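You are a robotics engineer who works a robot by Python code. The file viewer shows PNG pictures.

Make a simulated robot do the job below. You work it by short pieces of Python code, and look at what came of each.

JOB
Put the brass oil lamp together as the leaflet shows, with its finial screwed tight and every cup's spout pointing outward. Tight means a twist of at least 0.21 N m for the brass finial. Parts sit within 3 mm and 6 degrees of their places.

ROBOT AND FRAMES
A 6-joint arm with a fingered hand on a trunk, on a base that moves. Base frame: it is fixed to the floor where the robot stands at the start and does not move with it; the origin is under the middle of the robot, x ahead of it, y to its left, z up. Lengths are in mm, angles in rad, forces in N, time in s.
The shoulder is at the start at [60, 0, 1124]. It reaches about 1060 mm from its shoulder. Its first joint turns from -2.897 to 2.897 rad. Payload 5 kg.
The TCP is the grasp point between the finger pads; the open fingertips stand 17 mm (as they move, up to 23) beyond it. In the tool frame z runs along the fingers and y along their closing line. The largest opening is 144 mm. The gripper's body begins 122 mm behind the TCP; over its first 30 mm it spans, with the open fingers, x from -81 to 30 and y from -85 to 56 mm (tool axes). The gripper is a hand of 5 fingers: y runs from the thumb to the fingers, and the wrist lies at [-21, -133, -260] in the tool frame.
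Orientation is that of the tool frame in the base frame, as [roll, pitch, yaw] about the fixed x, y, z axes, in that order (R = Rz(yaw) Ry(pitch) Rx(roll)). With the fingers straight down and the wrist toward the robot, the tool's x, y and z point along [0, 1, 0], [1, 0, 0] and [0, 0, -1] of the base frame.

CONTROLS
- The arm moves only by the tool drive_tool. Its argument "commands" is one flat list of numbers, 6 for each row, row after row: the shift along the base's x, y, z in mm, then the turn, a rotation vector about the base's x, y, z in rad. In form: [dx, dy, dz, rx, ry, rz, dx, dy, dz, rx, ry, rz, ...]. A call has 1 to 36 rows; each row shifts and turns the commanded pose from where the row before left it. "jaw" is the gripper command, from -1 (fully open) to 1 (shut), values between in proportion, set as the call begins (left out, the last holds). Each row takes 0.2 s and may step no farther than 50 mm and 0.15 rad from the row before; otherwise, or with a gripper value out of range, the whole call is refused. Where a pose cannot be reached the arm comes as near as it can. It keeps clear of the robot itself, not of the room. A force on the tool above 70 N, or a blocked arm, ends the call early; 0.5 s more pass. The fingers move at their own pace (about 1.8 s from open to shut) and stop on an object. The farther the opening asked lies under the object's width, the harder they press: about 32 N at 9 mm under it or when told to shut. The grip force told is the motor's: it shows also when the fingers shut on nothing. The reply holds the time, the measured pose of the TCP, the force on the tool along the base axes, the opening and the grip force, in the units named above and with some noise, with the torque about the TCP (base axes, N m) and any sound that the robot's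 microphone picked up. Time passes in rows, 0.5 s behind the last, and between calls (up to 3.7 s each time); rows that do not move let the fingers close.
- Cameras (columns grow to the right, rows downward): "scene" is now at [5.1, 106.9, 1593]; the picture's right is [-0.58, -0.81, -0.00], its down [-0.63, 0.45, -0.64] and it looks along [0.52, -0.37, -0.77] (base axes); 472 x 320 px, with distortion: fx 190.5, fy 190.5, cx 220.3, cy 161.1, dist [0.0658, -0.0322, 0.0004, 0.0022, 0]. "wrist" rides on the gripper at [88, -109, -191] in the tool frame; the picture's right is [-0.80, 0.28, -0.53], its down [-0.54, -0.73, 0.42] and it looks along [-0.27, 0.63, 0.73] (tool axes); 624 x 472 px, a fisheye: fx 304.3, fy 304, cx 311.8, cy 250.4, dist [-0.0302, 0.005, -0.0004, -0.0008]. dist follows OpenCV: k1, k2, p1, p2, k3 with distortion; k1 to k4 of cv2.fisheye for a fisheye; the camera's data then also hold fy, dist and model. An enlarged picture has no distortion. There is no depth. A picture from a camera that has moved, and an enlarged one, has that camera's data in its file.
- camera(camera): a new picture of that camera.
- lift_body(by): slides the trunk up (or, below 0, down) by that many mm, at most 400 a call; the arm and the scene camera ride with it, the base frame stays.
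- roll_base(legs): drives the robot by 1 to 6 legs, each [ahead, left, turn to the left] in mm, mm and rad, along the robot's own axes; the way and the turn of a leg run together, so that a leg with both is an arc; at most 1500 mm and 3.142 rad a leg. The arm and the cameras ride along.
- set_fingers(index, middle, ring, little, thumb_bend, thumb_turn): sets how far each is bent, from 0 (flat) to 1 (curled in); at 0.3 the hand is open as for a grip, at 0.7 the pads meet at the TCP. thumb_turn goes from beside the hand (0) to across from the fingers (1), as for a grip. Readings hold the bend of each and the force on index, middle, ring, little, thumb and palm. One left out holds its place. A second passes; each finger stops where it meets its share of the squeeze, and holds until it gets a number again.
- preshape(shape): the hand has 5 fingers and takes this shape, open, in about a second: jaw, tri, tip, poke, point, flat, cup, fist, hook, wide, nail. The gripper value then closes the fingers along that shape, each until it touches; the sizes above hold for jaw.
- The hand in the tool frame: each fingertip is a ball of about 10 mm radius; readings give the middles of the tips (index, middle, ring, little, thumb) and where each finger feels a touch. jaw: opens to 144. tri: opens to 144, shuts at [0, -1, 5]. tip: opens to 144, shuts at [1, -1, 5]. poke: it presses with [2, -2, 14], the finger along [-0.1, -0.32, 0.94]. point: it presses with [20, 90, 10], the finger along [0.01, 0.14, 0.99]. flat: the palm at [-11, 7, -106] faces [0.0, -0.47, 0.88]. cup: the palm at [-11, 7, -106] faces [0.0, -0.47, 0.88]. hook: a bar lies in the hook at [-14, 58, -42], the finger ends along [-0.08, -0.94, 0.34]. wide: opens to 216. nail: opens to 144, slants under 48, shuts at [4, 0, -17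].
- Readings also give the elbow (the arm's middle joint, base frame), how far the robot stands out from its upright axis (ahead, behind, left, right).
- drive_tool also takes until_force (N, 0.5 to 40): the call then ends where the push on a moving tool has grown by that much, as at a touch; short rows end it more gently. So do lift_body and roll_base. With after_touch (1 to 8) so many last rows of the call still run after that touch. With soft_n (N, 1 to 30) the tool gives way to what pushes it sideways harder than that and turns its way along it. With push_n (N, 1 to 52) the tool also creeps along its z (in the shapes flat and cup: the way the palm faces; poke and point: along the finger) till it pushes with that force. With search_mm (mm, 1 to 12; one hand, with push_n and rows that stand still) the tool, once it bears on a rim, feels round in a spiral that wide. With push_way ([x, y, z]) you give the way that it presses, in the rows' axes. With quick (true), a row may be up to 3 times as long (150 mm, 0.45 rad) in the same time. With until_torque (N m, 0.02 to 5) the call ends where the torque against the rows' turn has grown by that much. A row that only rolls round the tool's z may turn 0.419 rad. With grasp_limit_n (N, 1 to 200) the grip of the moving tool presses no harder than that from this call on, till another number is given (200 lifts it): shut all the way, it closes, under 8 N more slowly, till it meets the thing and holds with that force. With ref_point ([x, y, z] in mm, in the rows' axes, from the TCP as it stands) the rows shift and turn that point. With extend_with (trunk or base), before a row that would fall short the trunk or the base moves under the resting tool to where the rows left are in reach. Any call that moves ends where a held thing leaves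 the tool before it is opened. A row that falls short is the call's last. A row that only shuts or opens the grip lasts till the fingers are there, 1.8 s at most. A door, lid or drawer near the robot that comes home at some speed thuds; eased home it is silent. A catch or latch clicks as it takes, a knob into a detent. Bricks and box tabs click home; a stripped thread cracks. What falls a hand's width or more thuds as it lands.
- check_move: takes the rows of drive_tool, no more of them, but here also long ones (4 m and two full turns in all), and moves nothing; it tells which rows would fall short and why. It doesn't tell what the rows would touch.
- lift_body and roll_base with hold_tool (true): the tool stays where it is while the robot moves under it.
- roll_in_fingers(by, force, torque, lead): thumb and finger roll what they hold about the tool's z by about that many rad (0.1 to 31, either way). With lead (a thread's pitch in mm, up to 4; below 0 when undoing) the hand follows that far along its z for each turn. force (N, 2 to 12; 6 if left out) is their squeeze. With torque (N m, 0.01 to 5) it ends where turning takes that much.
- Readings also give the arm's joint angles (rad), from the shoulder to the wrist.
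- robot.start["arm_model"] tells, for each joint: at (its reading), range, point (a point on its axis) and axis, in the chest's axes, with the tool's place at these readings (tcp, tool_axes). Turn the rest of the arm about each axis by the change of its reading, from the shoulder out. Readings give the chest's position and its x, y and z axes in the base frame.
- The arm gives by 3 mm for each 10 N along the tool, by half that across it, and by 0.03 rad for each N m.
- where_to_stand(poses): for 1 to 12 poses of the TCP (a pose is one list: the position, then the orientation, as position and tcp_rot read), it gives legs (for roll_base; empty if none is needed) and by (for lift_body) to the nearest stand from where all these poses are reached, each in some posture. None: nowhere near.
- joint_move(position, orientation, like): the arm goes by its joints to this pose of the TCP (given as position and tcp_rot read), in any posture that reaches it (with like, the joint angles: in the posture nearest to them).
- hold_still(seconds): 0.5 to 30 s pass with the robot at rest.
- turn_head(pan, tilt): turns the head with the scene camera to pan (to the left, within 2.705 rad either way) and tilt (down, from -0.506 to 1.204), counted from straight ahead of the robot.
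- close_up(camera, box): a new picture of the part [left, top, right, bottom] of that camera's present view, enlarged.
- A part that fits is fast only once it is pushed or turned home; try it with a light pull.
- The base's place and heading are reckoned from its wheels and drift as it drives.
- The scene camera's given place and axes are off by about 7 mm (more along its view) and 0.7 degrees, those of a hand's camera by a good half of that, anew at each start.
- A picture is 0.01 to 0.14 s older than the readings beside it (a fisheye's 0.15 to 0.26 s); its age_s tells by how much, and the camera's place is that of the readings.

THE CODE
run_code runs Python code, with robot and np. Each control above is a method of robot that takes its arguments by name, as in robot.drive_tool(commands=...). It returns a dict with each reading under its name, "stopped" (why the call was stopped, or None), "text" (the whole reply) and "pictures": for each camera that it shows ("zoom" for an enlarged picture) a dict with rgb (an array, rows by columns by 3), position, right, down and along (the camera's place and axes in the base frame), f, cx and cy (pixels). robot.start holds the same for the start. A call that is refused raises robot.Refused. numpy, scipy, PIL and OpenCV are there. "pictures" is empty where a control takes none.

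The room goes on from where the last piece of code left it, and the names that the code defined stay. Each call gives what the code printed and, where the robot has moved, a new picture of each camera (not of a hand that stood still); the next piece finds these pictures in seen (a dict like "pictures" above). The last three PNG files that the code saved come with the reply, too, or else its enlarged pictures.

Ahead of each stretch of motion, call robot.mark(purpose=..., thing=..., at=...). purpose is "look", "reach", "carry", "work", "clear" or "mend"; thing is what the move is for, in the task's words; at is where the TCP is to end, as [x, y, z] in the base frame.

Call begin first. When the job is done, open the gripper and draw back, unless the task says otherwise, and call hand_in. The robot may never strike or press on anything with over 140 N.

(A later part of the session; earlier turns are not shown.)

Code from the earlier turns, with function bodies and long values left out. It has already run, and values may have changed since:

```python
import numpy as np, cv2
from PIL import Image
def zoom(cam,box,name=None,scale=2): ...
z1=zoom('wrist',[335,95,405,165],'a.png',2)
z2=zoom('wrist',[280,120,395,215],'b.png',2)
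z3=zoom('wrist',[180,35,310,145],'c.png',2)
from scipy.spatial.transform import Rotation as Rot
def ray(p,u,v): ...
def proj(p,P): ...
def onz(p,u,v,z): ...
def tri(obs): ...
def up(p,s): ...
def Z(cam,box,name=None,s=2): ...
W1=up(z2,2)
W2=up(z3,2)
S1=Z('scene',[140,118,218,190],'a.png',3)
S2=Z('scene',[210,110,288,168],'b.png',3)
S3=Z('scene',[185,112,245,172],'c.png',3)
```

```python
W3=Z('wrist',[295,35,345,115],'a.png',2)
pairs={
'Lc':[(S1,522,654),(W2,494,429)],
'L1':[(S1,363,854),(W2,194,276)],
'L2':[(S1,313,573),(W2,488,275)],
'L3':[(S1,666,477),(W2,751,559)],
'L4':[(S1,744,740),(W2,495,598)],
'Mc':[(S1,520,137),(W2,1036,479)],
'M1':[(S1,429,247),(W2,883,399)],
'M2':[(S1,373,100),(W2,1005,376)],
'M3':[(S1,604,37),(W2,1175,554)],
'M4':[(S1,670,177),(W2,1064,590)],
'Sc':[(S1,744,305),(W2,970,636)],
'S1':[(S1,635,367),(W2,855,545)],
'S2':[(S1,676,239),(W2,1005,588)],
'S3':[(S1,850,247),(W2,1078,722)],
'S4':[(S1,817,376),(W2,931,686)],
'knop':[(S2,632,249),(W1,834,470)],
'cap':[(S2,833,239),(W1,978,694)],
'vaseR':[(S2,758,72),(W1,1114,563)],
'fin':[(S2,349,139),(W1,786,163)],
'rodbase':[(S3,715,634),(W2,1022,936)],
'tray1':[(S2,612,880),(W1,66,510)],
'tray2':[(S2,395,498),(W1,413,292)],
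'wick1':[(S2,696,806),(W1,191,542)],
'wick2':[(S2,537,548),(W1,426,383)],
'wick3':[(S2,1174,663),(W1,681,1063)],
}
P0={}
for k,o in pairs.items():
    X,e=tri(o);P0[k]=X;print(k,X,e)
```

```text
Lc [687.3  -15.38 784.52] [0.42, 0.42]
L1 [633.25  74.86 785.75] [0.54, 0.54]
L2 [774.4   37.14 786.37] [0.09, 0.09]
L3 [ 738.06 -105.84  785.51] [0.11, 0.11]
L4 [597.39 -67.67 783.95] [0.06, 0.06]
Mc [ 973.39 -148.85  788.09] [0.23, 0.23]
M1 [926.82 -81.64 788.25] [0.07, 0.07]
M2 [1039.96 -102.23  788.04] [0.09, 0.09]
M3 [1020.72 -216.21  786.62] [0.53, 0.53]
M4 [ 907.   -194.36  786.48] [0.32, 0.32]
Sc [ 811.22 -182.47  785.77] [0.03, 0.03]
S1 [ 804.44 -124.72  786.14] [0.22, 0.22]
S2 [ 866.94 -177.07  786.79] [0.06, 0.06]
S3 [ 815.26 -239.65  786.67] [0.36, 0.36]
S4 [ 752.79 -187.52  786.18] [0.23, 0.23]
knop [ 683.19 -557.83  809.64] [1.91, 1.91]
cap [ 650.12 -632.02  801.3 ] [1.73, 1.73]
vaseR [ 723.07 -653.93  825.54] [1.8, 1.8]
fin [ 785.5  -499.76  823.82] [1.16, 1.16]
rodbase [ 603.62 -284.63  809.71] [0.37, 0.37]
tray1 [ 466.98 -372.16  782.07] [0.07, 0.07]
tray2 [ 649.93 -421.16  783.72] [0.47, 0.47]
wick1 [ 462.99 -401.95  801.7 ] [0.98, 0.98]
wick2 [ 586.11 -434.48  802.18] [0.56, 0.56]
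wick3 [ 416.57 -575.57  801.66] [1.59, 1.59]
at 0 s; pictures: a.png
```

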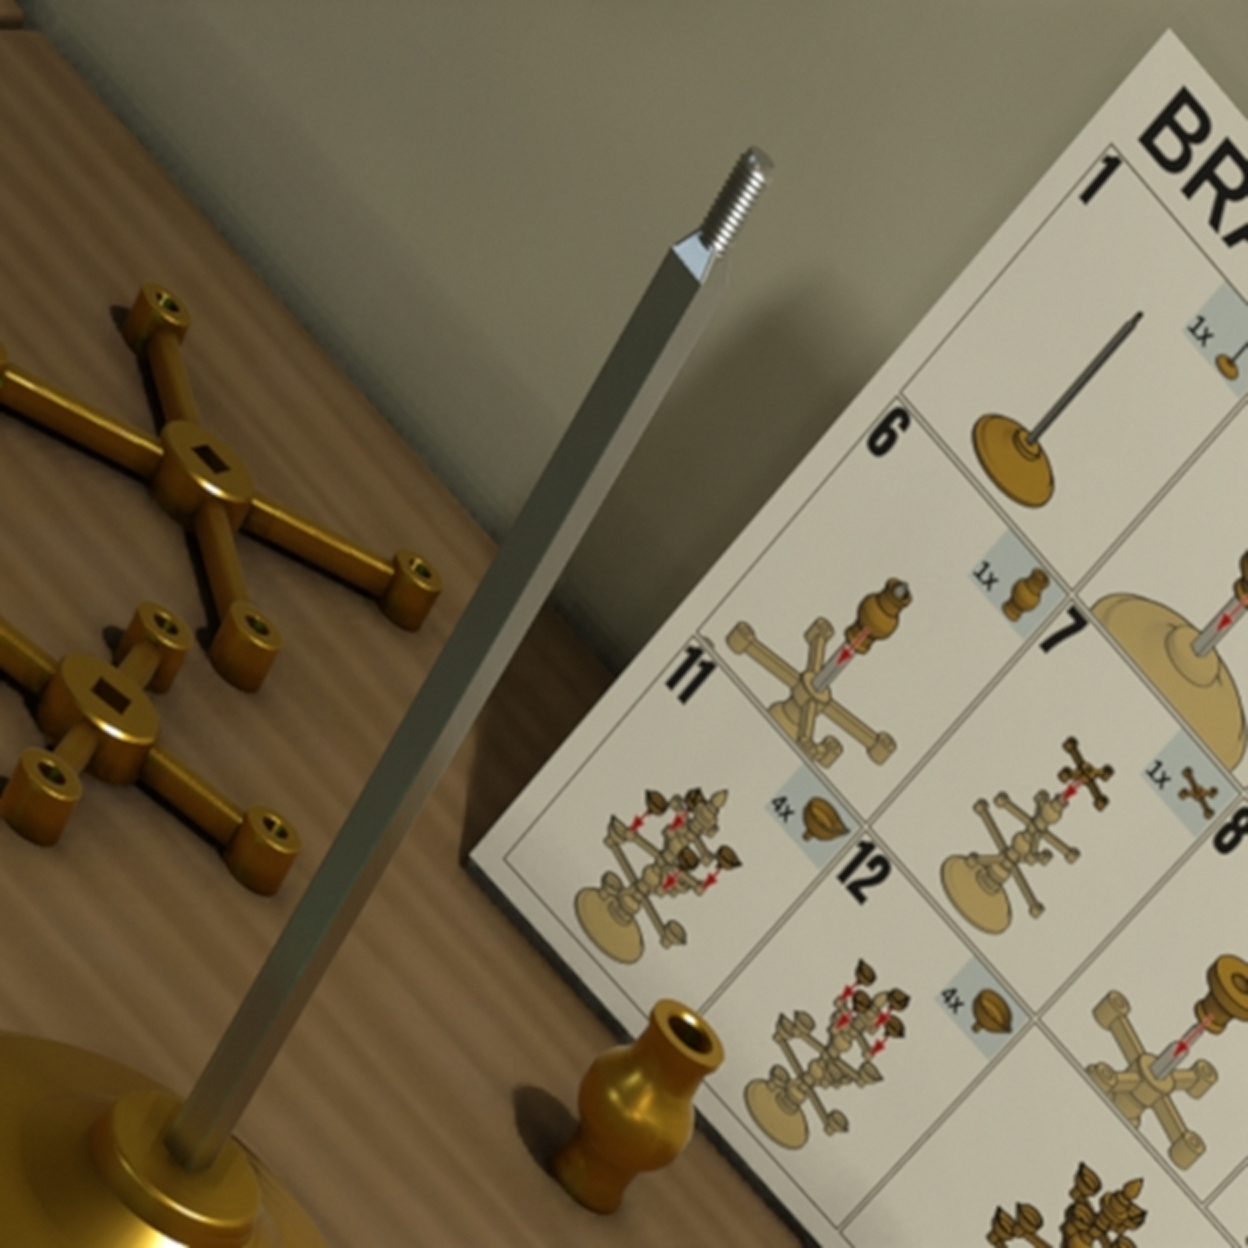

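```python
import time
pairs2={
'rodtip':[(S3,690,39),(W3,760,158)],
'vaseL':[(S3,607,187),(W3,687,1033)],
'leafBL':[(S3,296,239),(W3,469,862)],
}
for k,o in pairs2.items():
    X,e=tri(o);P0[k]=X;print(k,X,e)
sc=robot.start['pictures']['scene']; wr=robot.start['pictures']['wrist']
for n,o in {'leafTL':[(sc,177,76.5),(W3,1170,29)],'leafTR':[(sc,242,65),(wr,441,114)],'leafBR':[(S2,679,46),(wr,388,161)]}.items():
    X,e=tri(o);P0[n]=X;print(n,X,e)
for p,u,v in [(S1,770,950),(S1,1410,750),(S2,850,950),(S2,1335,780),(S1,80,65),(S2,735,5),(S1,185,950)]:
    print(onz(p,u,v,769))
print('finial base',onz(S2,347,255,769),'vaseL',onz(S3,612,303,769),'knop',onz(S2,627,338,769))
AM=robot.start['arm_model']
AX=np.array(AM['axis']);PT=np.array(AM['point']);Q0=np.array(AM['at']);RG=np.array(AM['range'])
JI=[0,1,3,4,5,6]
for j in JI: AX[j]/=np.linalg.norm(AX[j])
R0=np.array(AM['tool_axes']).T; T0=np.array(AM['tcp'])
def rodr(a,t):
    K=np.array([[0,-a[2],a[1]],[a[2],0,-a[0]],[-a[1],a[0],0]]);return np.eye(3)+np.sin(t)*K+(1-np.cos(t))*K@K
def fk(q,full=False):
    R=np.eye(3);t=np.zeros(3);pts=[];axs=[]
    for j in JI:
        pts.append(R@PT[j]+t);axs.append(R@AX[j])
        Rj=rodr(AX[j],q[j]-Q0[j]);t=R@(PT[j]-Rj@PT[j])+t;R=R@Rj
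    if full: return R@T0+t,R@R0,np.array(pts),np.array(axs)
    return R@T0+t,R@R0
print(fk(Q0,True))
print([ (R0.T@(PT[j]-T0)).round(1) for j in JI],R0.T@AX[6])
```

```text
rodtip [ 608.96 -285.78 1056.1 ] [0.2, 0.2]
vaseL [ 808.1  -374.02  825.8 ] [1.37, 1.37]
leafBL [ 911.47 -286.88  772.98] [0.01, 0.01]
leafTL [1054.41 -326.   1035.04] [0.69, 0.69]
leafTR [ 951.99 -734.87 1029.69] [2.14, 2.14]
leafBR [ 797.43 -684.93  785.63] [2.9, 2.9]
[516.57 -32.77 769.  ]
[ 449.98 -284.46  769.  ]
[ 406.02 -424.59  769.  ]
[ 363.91 -610.63  769.  ]
[1175.95    2.49  769.  ]
[ 819.12 -735.95  769.  ]
[644.11 145.98 769.  ]
finial base [ 783.67 -499.67  769.  ] vaseL [ 807.31 -373.12  769.  ] knop [ 680.36 -558.85  769.  ]
(array([ -65.5, -447. ,  -45.9]), array([[ 0.,  1., -0.],
       [ 1., -0., -0.],
       [-0., -0., -1.]]), array([[  60.9,    0.9, -171.4],
       [  61.1,    1. ,    0.2],
       [  -6.5, -121.3,  327.5],
       [ -72.6, -240.8,  316.1],
       [-198.5, -468. ,  214.5],
       [-156.5, -468.1,  158.5]]), array([[-0.  , -0.  , -1.  ],
       [ 0.87, -0.48, -0.  ],
       [ 0.87, -0.48, -0.  ],
       [-0.45, -0.81, -0.36],
       [ 0.54, -0.81, -0.22],
       [ 0.6 , -0.  , -0.8 ]]))
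[array([448.1, 126.3, 125. ]), array([448. , 126.4, -46.6]), array([ 325.4,   58.5, -373.8]), array([ 205.9,   -7.5, -362.2]), array([ -21.3, -133.3, -260.2]), array([ -21.3,  -91.2, -204.3])] [-0.   0.6  0.8]
at 0 s; pictures: none, as the robot has not moved
```

```python
D=np.pi/180
def Rh(psi,th,tx=0):
    """psi heading of tool y (deg); th lean, + = little-finger side down; tx tilt about tool x"""
    Rd=np.array([[0,1,0],[1,0,0],[0,0,-1.]]).T
    return rodr([0,0,1],psi*D)@Rd@rodr([0,1,0],th*D)@rodr([1,0,0],tx*D)
print(Rh(0,30))
CH=np.array(robot.start['chest position'])
def ik(p,R,q0,ch=None,it=60):
    ch=CH if ch is None else ch
    q=np.array(q0,float).copy(); p=np.array(p,float)-ch
    for i in range(it):
        t,Rc,pts,axs=fk(q,True)
        e=np.r_[(p-t)/300,Rot.from_matrix(R@Rc.T).as_rotvec()]
        if np.linalg.norm(e)<1e-4: break
        J=np.vstack([np.cross(axs,t-pts).T/300,axs.T])
        dq=J.T@np.linalg.solve(J@J.T+1e-4*np.eye(6),e)
        m=np.abs(dq).max()
        if m>0.3: dq*=0.3/m
        q[JI]+=dq; q=np.clip(q,RG[:,0],RG[:,1])
    t,Rc,pts,axs=fk(q,True)
    J=np.vstack([np.cross(axs,t-pts).T/300,axs.T])
    return q,np.linalg.norm(e),np.linalg.svd(J)[1][-1]
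def ikpath(q,p1,R1,n=12,ch=None):
    ch=CH if ch is None else ch
    p0,Ra=fk(q);p0=p0+ch;rv=Rot.from_matrix(R1@Ra.T).as_rotvec();worst=0;smin=9
    for i in range(1,n+1):
        q,e,s=ik(p0+(np.array(p1)-p0)*i/n,Rot.from_rotvec(rv*i/n).as_matrix()@Ra,q,ch);worst=max(worst,e);smin=min(smin,s)
    return q,worst,smin
LAMP=np.array([604,-285.])
qn,e,s=ikpath(Q0,[450,-400,1100],Rh(-30,0));print(qn,e,s)
qn,e,s=ikpath(qn,[604,-285,1100],Rh(-30,0));print(qn,e,s)
for nm,p in [('knop',[683,-558,790]),('L',[687,-15,780]),('M',[973,-149,780]),('S',[811,-182,780]),('vL',[808,-374,800]),('vR',[723,-654,800]),('lamp',[604,-285,831]),('top',[604,-285,1090])]:
    print(nm)
    for psi in [-105,-60,-15,30,75]:
        q,e,s=ikpath(qn,p,Rh(psi,28));print('  ',psi,q,round(e,3),round(s,3))
```

```text
[[ 0.    1.    0.  ]
 [ 0.87  0.    0.5 ]
 [ 0.5   0.   -0.87]]
[ 0.93  0.01  0.    1.94  0.23  0.72 -0.86] 7.944415864653759e-05 0.26616417478758964
[ 0.52  0.12  0.    1.81 -0.17  0.65 -0.15] 9.141851076389724e-07 0.24301693006315717
knop
   -105 [ 0.65  1.06  0.    1.27 -1.43  0.52  2.33] 0.0 0.096
   -60 [ 0.87  1.11  0.    1.17  1.1   0.33 -0.8 ] 0.0 0.102
   -15 [ 0.96  1.53  0.    0.33  0.44  1.33 -1.19] 0.142 0.046
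   30 [ 0.91  1.67  0.    0.03  0.01  2.08 -1.87] 0.564 0.063
   75 [ 0.8   1.65  0.    0.03 -0.32  2.42 -2.48] 0.82 0.059
L
   -105 [-0.28  0.86  0.    1.72 -1.38  1.08  2.84] 0.0 0.165
   -60 [-0.06  0.69  0.    2.08 -2.42  0.59  3.  ] 0.325 0.065
   -15 [ 0.25  0.75  0.    1.96  2.05  0.54 -2.05] 0.0 0.096
   30 [ 0.34  0.99  0.    1.43  0.78  1.08 -1.76] 0.0 0.232
   75 [ 0.24  1.47  0.    0.49 -0.01  2.01 -2.16] 0.0 0.097
M
   -105 [-0.02  1.63  0.    0.18 -1.17  1.41  1.86] 0.197 0.011
   -60 [ 0.14  1.35  0.    0.73 -0.8   0.45  1.51] 0.0 0.113
   -15 [ 0.32  1.53  0.    0.36  0.45  0.78 -0.46] 0.108 0.056
   30 [ 0.37  1.44  0.    0.49  0.4   1.33 -1.31] 0.515 0.099
   75 [ 0.31  1.65  0.    0.06 -0.05  2.13 -1.96] 0.922 0.052
S
   -105 [ 0.03  1.07  0.    1.28 -1.36  1.    2.49] 0.0 0.162
   -60 [ 0.24  0.92  0.    1.59 -2.3   0.26  3.  ] 0.088 0.041
   -15 [ 0.45  1.07  0.    1.27  1.13  0.61 -1.26] 0.0 0.161
   30 [ 0.48  1.52  0.    0.38  0.34  1.58 -1.53] 0.127 0.061
   75 [ 0.39  1.46  0.    0.45 -0.04  2.03 -2.15] 0.483 0.085
vL
   -105 [ 0.31  1.11  0.    1.14 -1.31  0.83  2.28] 0.0 0.147
   -60 [ 0.53  1.03  0.    1.3   0.85  0.05 -0.17] 0.0 0.017
   -15 [ 0.68  1.43  0.    0.52  0.58  1.04 -0.99] 0.0 0.106
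   30 [ 0.68  1.64  0.    0.09  0.15  1.87 -1.63] 0.44 0.043
   75 [ 0.57  1.58  0.    0.16 -0.2   2.27 -2.27] 0.751 0.016
vR
   -105 [ 0.72  1.37  0.    0.63 -0.94  0.66  1.65] 0.0 0.112
   -60 [ 0.91  1.68  0.    0.05  0.21  0.83 -0.13] 0.042 0.06
   -15 [ 0.99  1.64  0.    0.08  0.31  1.43 -1.07] 0.457 0.046
   30 [ 0.94  1.59  0.    0.14  0.03  2.   -1.82] 0.875 0.023
   75 [ 0.83  1.61  0.    0.08 -0.27  2.35 -2.39] 1.122 0.043
lamp
   -105 [ 0.26  0.6   0.    2.06 -1.77  0.75  2.95] 0.0 0.128
   -60 [ 0.59  0.55  0.    2.15  2.82  0.41 -2.39] 0.0 0.029
   -15 [ 0.8   0.74  0.    1.77  1.12  0.82 -1.69] 0.0 0.198
   30 [ 0.76  1.08  0.    1.11  0.32  1.57 -1.93] 0.0 0.248
   75 [ 0.61  1.48  0.    0.35 -0.4   2.42 -2.61] 0.092 0.044
top
   -105 [ 0.26  0.11  0.    1.96 -1.2   0.98  2.05] 0.0 0.206
   -60 [0.59 0.03 0.   2.05 0.19 0.33 0.31] 0.0 0.121
   -15 [ 0.8   0.33  0.    1.67  0.6   1.1  -1.15] 0.0 0.252
   30 [ 0.76  0.78  0.    0.97  0.1   1.99 -1.83] 0.0 0.249
   75 [ 0.62  1.11  0.    0.4  -0.61  2.56 -2.73] 0.385 0.009
at 0 s; pictures: none, as the robot has not moved
```

```python
def seedq(p,ch):
    d=np.array(p)-ch; az=np.arctan2(d[1],d[0]-61)
    return [np.array([-az,0.5,0,1.6,a,b,c]) for a,b,c in [(0,1,0),(1,1,-1.5),(-1,1,1.5),(0,2,-2),(0,2,2),(1.8,1,-2.5),(-1.8,1,2.5)]]
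def best(p,R,ch):
    b=None
    for q0 in seedq(p,ch):
        q,e,s=ik(p,R,q0,ch,40)
        if e<1e-3 and q[5]>0 and (b is None or s>b[1]): b=(q,s)
        if b is not None: break
    return b
for zs in [1124,1180]:
  ch=np.array([-61,0,zs])
  for z in [790,885,1030]:
    for th in [0,28,-35]:
      print('zs',zs,'z',z,'th',th)
      for d in [400,500,600,700,800]:
        row=[]
        for psi in range(-180,180,30):
            b=best([d,0,z],Rh(psi,th),ch)
            row.append('  . ' if b is None else '%3d '%(b[1]*100))
        print('   ',d,''.join(row))
  break
print('        ',''.join('%4d'%p for p in range(-180,180,30)))
print(tri([(sc,167,276),(wr,143,96)]))
```

```text
zs 1124 z 790 th 0
    400  38  38  40  35  24   .   .  18  27  38   .  38 
    500  30  32  35  36  25  15   .  16  28  37  35  31 
    600  15  20  27  33  27  13   .  15  29  32  25  17 
    700   .   .   7  24  28  14   1  17  27  18   .   . 
    800   .   .   .   .  20  18  13  20   5   .   .   . 
zs 1124 z 790 th 28
    400   .   .   .   .   .   .  26  34  41  38  35  34 
    500   .  34   .   .   .  27  24  34  36  30  24   . 
    600   8  25  34  28   .  21  22  32  27   8   .   . 
    700   .   .  27  28   .  13  20  26   .   .   .   . 
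    800   .   .   .  26  14   4  19   .   .   .   .   . 
zs 1124 z 790 th -35
    400  36  33  33  36  40  36  28   .   .  29  40  40 
    500  28  21  22  28  35  35  27   .  26  29  38  35 
    600   9   .   .  11  26  33  24   .  22  29  35  26 
    700   .   .   .   .   .  26  22  15  17  28  27   . 
    800   .   .   .   .   .   .  20   7   .   .   .   . 
zs 1124 z 885 th 0
    400  38  39  41  41  30   .   .  18  33  43   .  39 
    500  29  31  36  38  30  14   2  17  33  39  35  31 
    600  14  19  27  34  31  15   2  18  33  33  25  17 
    700   .   .   8  25  30  18   9  21  29  19   .   . 
    800   .   .   .   .  20  22  19  22   8   .   .   . 
zs 1124 z 885 th 28
    400   .   .  42   .   .   .  25  39  43  40  36   . 
    500  27  35  39  30   .  15  23  37  38  31  24   . 
    600   9  25  35  31  16  11  22  34  29  12   .   . 
    700   .   0  27  31  14   6  21  28   .   .   .   . 
    800   .   .   2  27  15   4  22   .   .   .   .   . 
zs 1124 z 885 th -35
    400  36  33  33  37  42  41  27   .   .  32  43  41 
    500  27  20  21  28  36  38  26  17  18  31  40  36 
    600   9   .   .  12  27  35  25  14  16  31  36  27 
    700   .   .   .   .   .  28  23   9   .   .  29   . 
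    800   .   .   .   .   .   .  22   5  13  26   .   . 
zs 1124 z 1030 th 0
    400  34  35  40  44  40  23  13  26  41  44   .  36 
    500  23  26  33  39  39  24  14  27  41  39   .  26 
    600   .  10  23  32  36  25  17  28  36  31   .   6 
    700   .   .   .  21  30  28  23  29  27  13   .   . 
    800   .   .   .   .  16  24  27  21   .   .   .   . 
zs 1124 z 1030 th 28
    400  32  39  45  39   .   .  30  45  44  38  32   . 
    500  20  32  40  38  18   7  28  42  38  29   .  10 
    600   .  22  34  36  18   7  27  36  28   4   .   . 
    700   .   .  25  33  19  10  27  27   .   .   .   . 
    800   .   .   .  26  22  16  24   .   .   .   .   . 
zs 1124 z 1030 th -35
    400  30  24  26  34  42  46  33   .   .   .  42  39 
    500  19   .   .  24  35  41  31   8  17   .  40  33 
    600   .   .   .   .  25  35  29   7  16   .  36  24 
    700   .   .   .   .   .  26  28   9  16  33  27   . 
    800   .   .   .   .   .   .  24  14  19  26   .   . 
         -180-150-120 -90 -60 -30   0  30  60  90 120 150
(array([302.08, 113.94, 750.97]), [106.81, 106.81])
at 0 s; pictures: none, as the robot has not moved
```

```python
LOG=[]
def show(r,keys=('position','tcp_rot','wrist_force','ft_torque','width','grip_force','stopped')):
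    print({k:(np.round(r[k],3).tolist() if r[k] is not None and not isinstance(r[k],str) else r[k]) for k in keys if k in r})
robot.mark(purpose='reach',thing='wide brass spacer (step 2)',at=[683,-558,880])
r=robot.roll_base(legs=[[103,-158.6,-0.258]]);print(r['text'])
r=robot.turn_head(pan=-0.2,tilt=0.88)
r=robot.preshape(shape='tip');print(r['text'])
last=r
```

```text
time_s: 1.8
position: [-93.1, -586.3, 1076.3]
tcp_rot: [3.14, -0.003, 1.314]
wrist_force: [0.4, -0.5, -0.4]
ft_torque: [0.02, -0.01, -0.01]
width: 143.9
grip_force: 0.0
shape: jaw
bend: [0.3, 0.3, 0.3, 0.3, 0.3, 0.97]
finger forces: [0.1, 0.0, 0.0, 0.1, 0.1, 0.1]
fingertips: [[9.1, 81.4, 5.2], [-15.9, 81.5, 7.1], [-39.2, 82.1, -0.3], [-61.4, 79.5, -25.7], [-0.3, -83.1, 2.8]]
joint angles: [2.077, 0.297, 0.0, 1.648, -0.047, 1.885, -2.791]
elbow: [49.0, -286.7, 1450.4]
trunk travel left (down, up): [-533.0, 57.0]
robot x, y, heading: [84.0, -165.4, -0.254]
stands out: [319.0, 319.0, 319.0, 538.0]
chest position: [82.8, -169.8, 1123.7]
chest axes: [[0.9675, -0.253, 0.001], [0.253, 0.9675, 0.001], [-0.0012, -0.0008, 1.0]]
head pan, tilt: [-0.62, 0.881]
time_s: 4.0
position: [-93.1, -586.1, 1076.6]
tcp_rot: [3.14, -0.003, 1.314]
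wrist_force: [-0.1, -0.4, -0.2]
ft_torque: [-0.04, 0.01, 0.02]
width: 136.1
grip_force: 0.0
shape: tip
bend: [0.31, 0.91, 0.93, 0.93, 0.31, 0.97]
finger forces: [0.0, 0.0, 0.0, 0.0, 0.1, 0.0]
fingertips: [[-0.1, 81.6, 4.1], [-12.2, -5.7, -61.0], [-36.6, -9.9, -75.2], [-51.6, -13.0, -81.1], [-0.3, -83.1, 2.8]]
joint angles: [2.077, 0.295, 0.0, 1.649, -0.047, 1.883, -2.791]
elbow: [47.3, -285.2, 1451.7]
trunk travel left (down, up): [-533.0, 57.0]
robot x, y, heading: [84.1, -165.4, -0.252]
stands out: [319.0, 319.0, 319.0, 538.0]
chest position: [82.8, -169.6, 1123.7]
chest axes: [[0.9675, -0.2529, 0.001], [0.2529, 0.9675, 0.0009], [-0.0012, -0.0006, 1.0]]
head pan, tilt: [-0.201, 0.881]
at 4 s; pictures: scene, wrist
```

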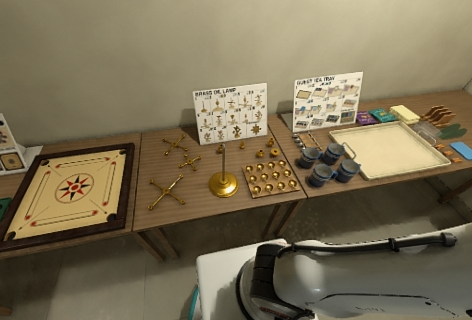

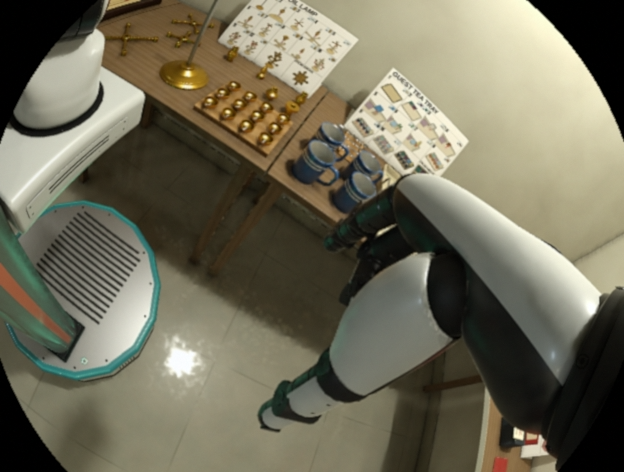

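```python
SA=Z('scene',[140,128,218,215],'a.png',3)
SB=Z('scene',[235,135,305,202],'b.png',3)
SC=Z('scene',[195,135,255,200],'c.png',3)
print({a:b for a,b in SA.items() if a!='rgb'})
```

```text
{'position': array([ 138.6,  -39.5, 1593.1]), 'right': array([-0.44, -0.9 , -0.  ]), 'down': array([-0.69,  0.34, -0.64]), 'along': array([ 0.57, -0.28, -0.77]), 'f': 2103.3, 'cx': 1161.1, 'cy': 365.5, 'age_s': 0.122}
at 8 s; pictures: a.png, b.png, c.png
```

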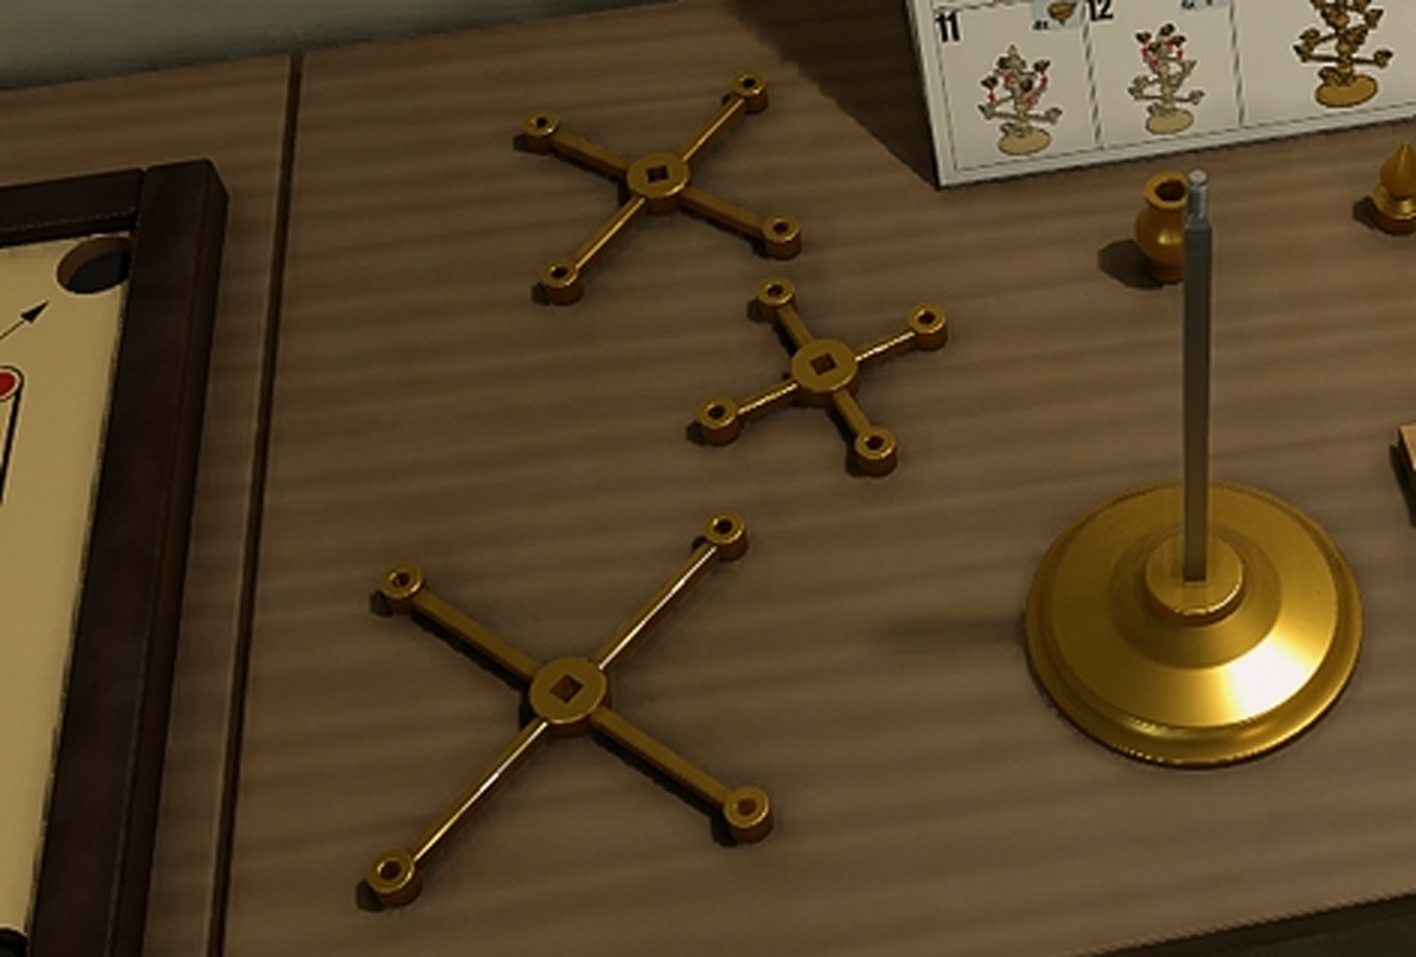

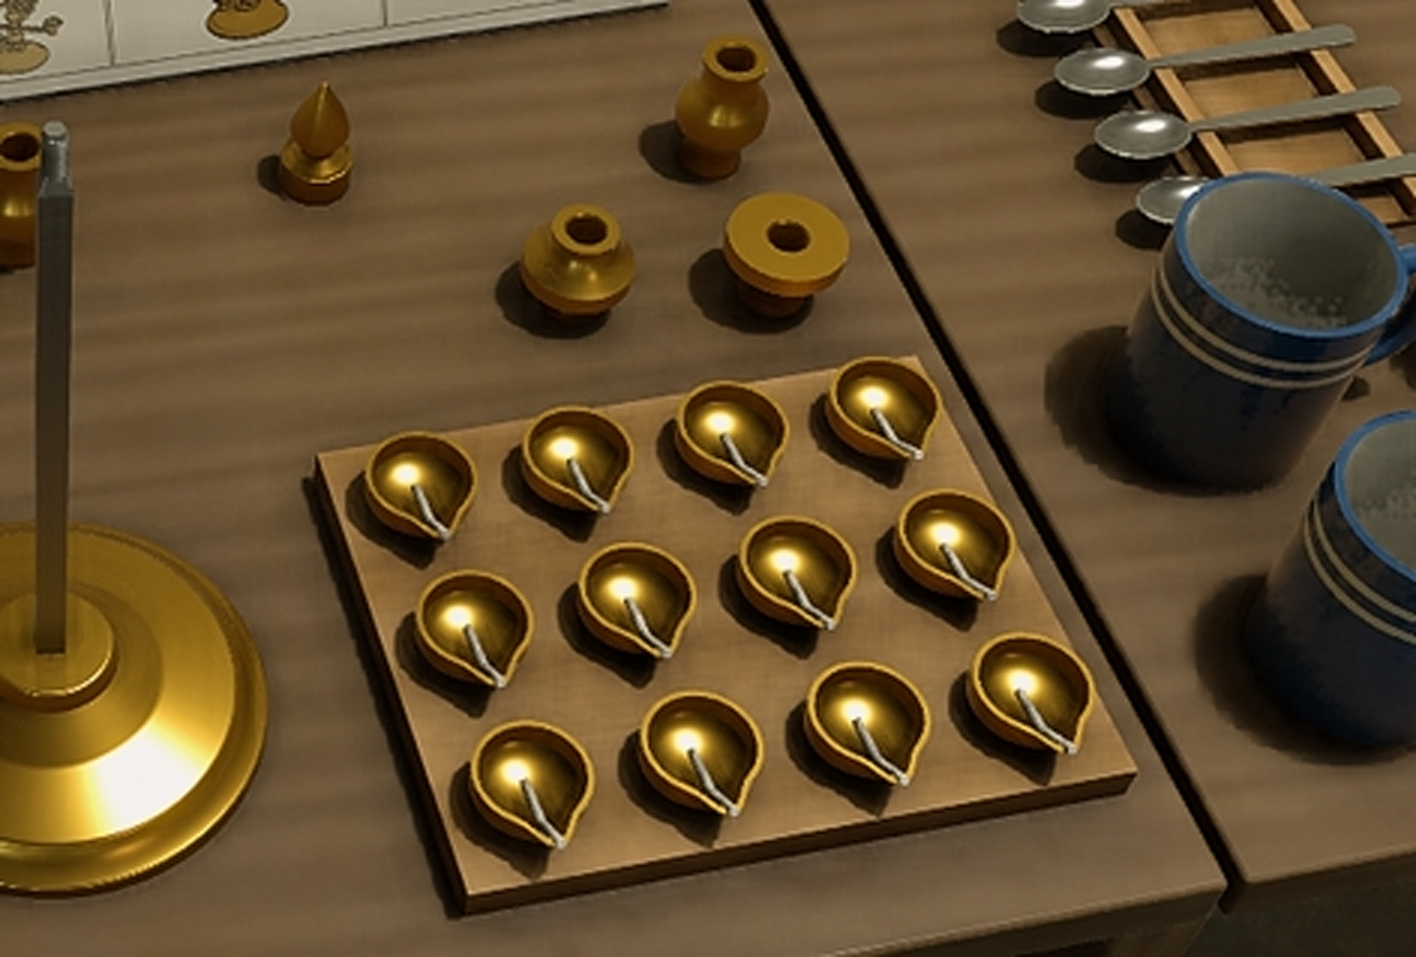

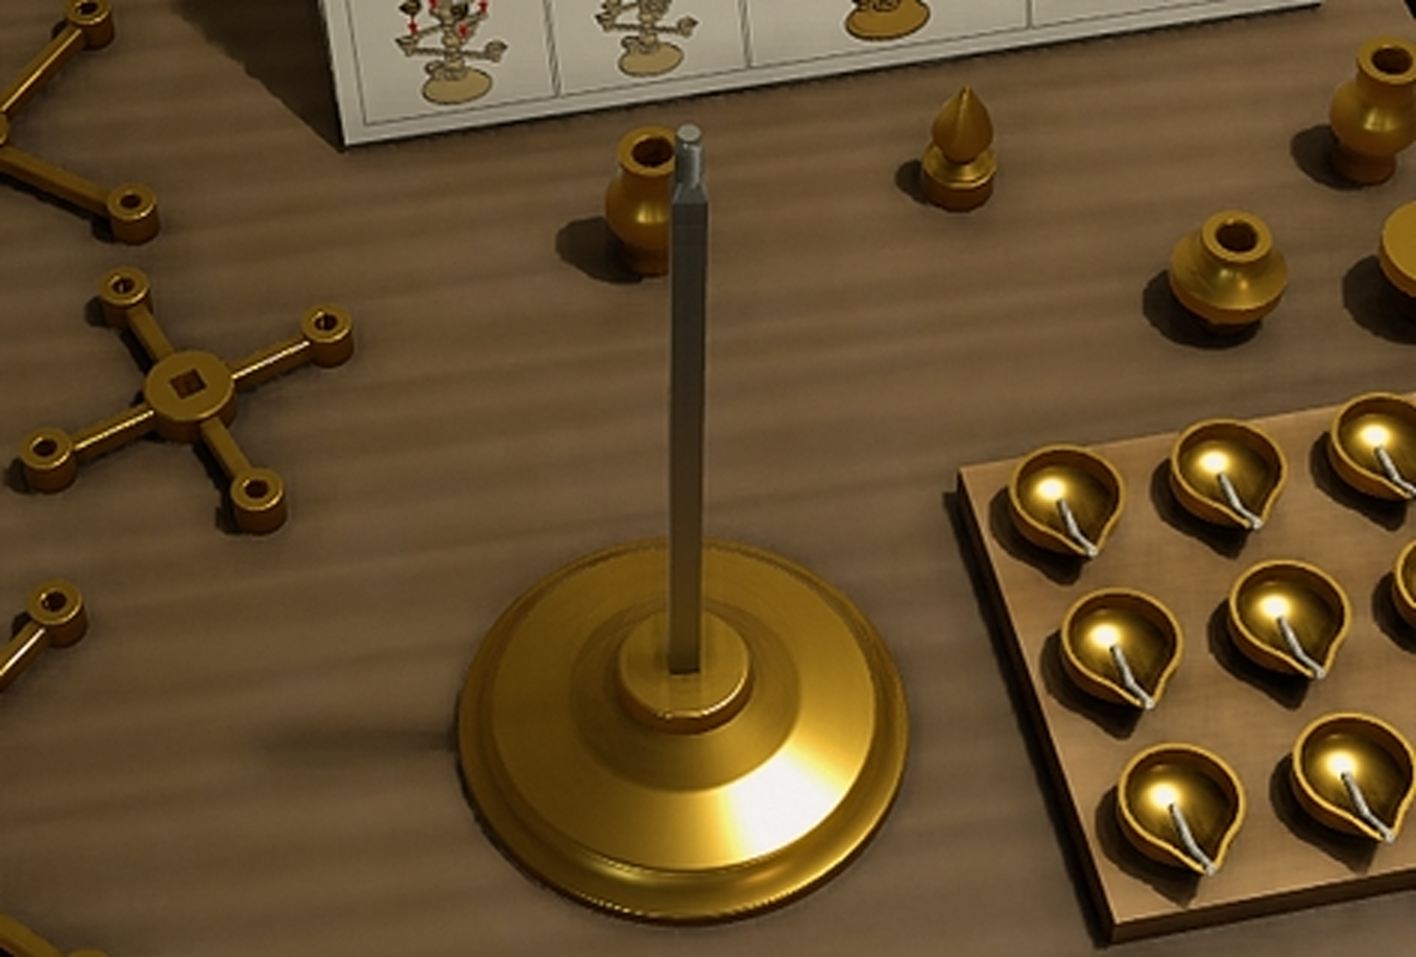

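```python
WA=Z('wrist',[100,0,220,100],'a.png',2)
WB=Z('wrist',[195,45,315,160],'b.png',2)
WH=Z('wrist',[240,160,520,440],'c.png',2)
print({a:b for a,b in WA.items() if a!='rgb'})
```

```text
{'position': array([-177.6, -474. , 1266.8]), 'right': array([ 0.07, -0.84,  0.53]), 'down': array([-0.84, -0.34, -0.42]), 'along': array([ 0.54, -0.42, -0.73]), 'f': 1260.0, 'cx': 1669.7, 'cy': 1960.9, 'age_s': 0.216}
at 12 s; pictures: a.png, b.png, c.png
```

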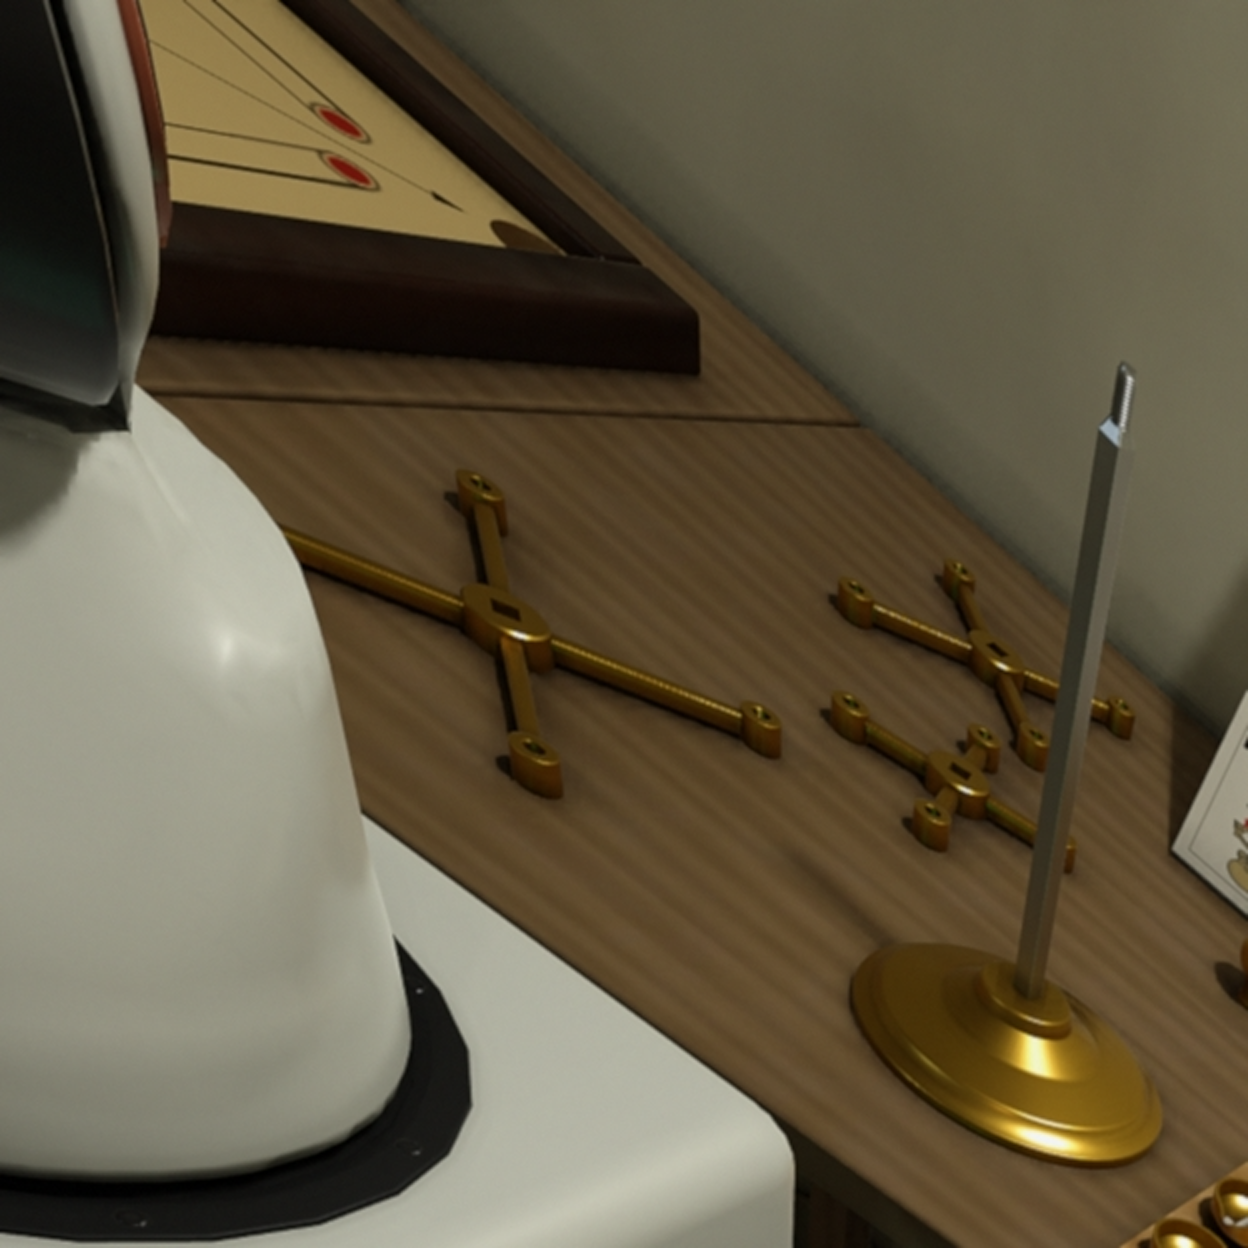

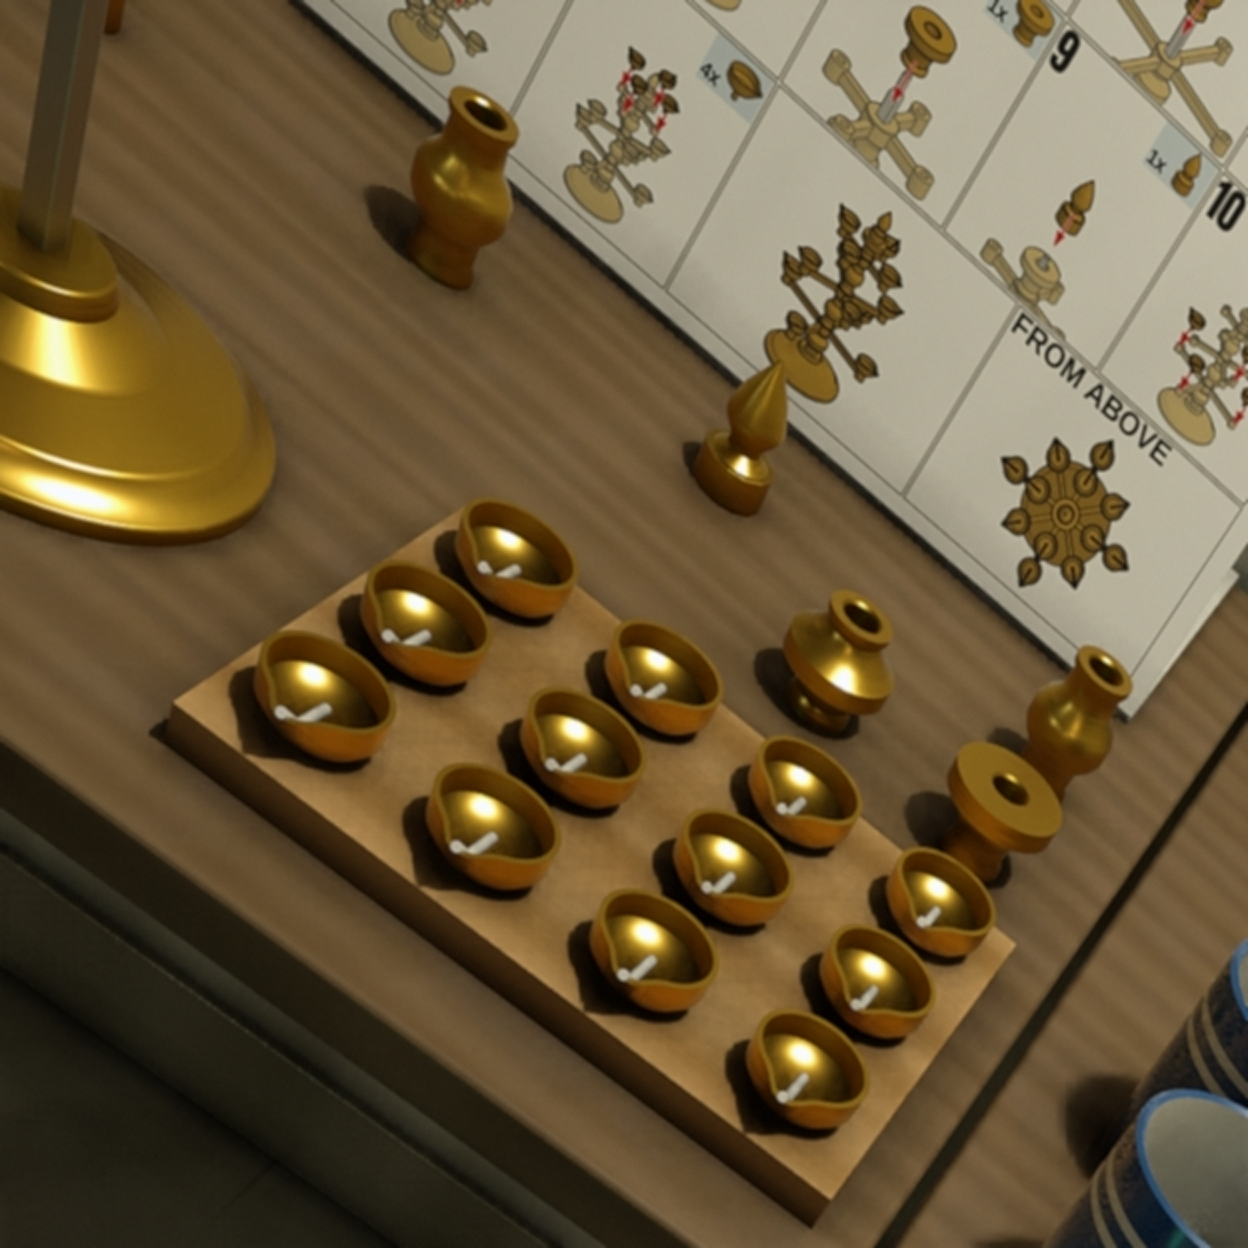

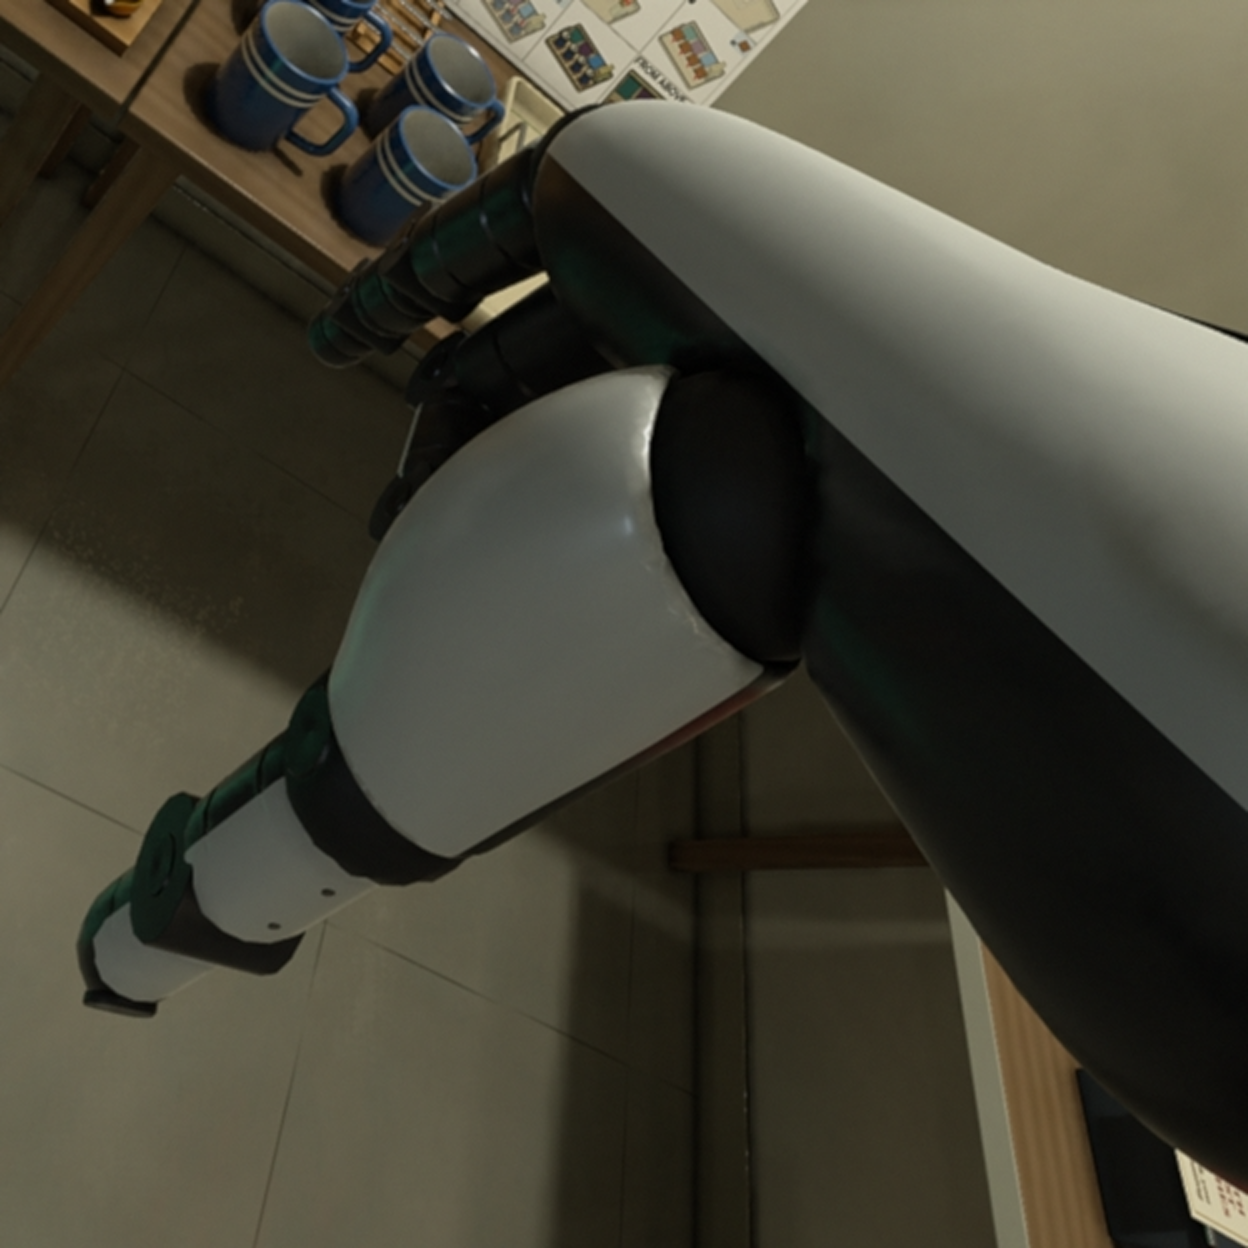

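```python
def Rof(r): return Rot.from_euler('xyz',r['tcp_rot']).as_matrix()
def rd(n=6):
    """mean readings at rest (pictures cost nothing)"""
    rs=[robot.camera(camera='wrist') for i in range(n)]
    p=np.mean([r['position'] for r in rs],0); R=Rot.from_euler('xyz',[r['tcp_rot'] for r in rs]).mean().as_matrix()
    return p,R,rs
r=robot.camera(camera='wrist'); print(r.keys()); print(r['text'])
```

```text
dict_keys(['stopped', 'text', 'taken', 'pictures'])
taken
at 14 s; pictures: none, as the robot has not moved
```

```python
np.set_printoptions(precision=4,suppress=True)
def camR(p): return np.stack([p['right'],p['down'],p['along']],1)
for i in range(5):
    p=robot.camera(camera='wrist')['pictures']['wrist']; print(p['position'],p['along'],p['right'])
for i in range(4):
    p=robot.camera(camera='scene')['pictures']['scene']; print(p['position'],p['along'],p['right'])
s=robot.start
print(s['position'],s['tcp_rot'],last['position'],last['tcp_rot'],last['pictures'].keys())
Rt=Rof(s); print(Rt.T@camR(wr), Rt.T@(wr['position']-np.array(s['position'])))
Rt=Rof(last); w=seen['wrist'];print(Rt.T@camR(w), Rt.T@(w['position']-np.array(last['position'])))
```

```text
[-177.6 -474.  1266.8] [ 0.5397 -0.4169 -0.7314] [ 0.0718 -0.8427  0.5334]
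[-177.6 -474.  1266.8] [ 0.5397 -0.4169 -0.7314] [ 0.0718 -0.8427  0.5334]
[-177.6 -474.  1266.8] [ 0.5397 -0.4169 -0.7314] [ 0.0718 -0.8427  0.5334]
[-177.6 -474.  1266.8] [ 0.5397 -0.4169 -0.7314] [ 0.0718 -0.8427  0.5334]
[-177.6 -474.  1266.8] [ 0.5397 -0.4169 -0.7314] [ 0.0718 -0.8427  0.5334]
[ 138.6  -39.5 1593.1] [ 0.5726 -0.2797 -0.7706] [-0.44   -0.898  -0.0011]
[ 138.6  -39.5 1593.1] [ 0.5726 -0.2797 -0.7706] [-0.44   -0.898  -0.0011]
[ 138.6  -39.5 1593.1] [ 0.5726 -0.2797 -0.7706] [-0.44   -0.898  -0.0011]
[ 138.6  -39.5 1593.1] [ 0.5726 -0.2797 -0.7706] [-0.44   -0.898  -0.0011]
[-66.9, -449.2, 1076.2] [3.14, -0.003, 1.569] [-93.1, -586.1, 1076.6] [3.14, -0.003, 1.314] dict_keys([])
[[-0.7948 -0.5442 -0.2688]
 [ 0.2844 -0.7252  0.6271]
 [-0.536   0.422   0.7311]] [  88.4775 -109.0535 -191.3094]
[[-0.7951 -0.5432 -0.2695]
 [ 0.2836 -0.7259  0.6266]
 [-0.5359  0.4217  0.7314]] [  87.7265 -109.9486 -190.213 ]
at 16 s; pictures: none, as the robot has not moved
```

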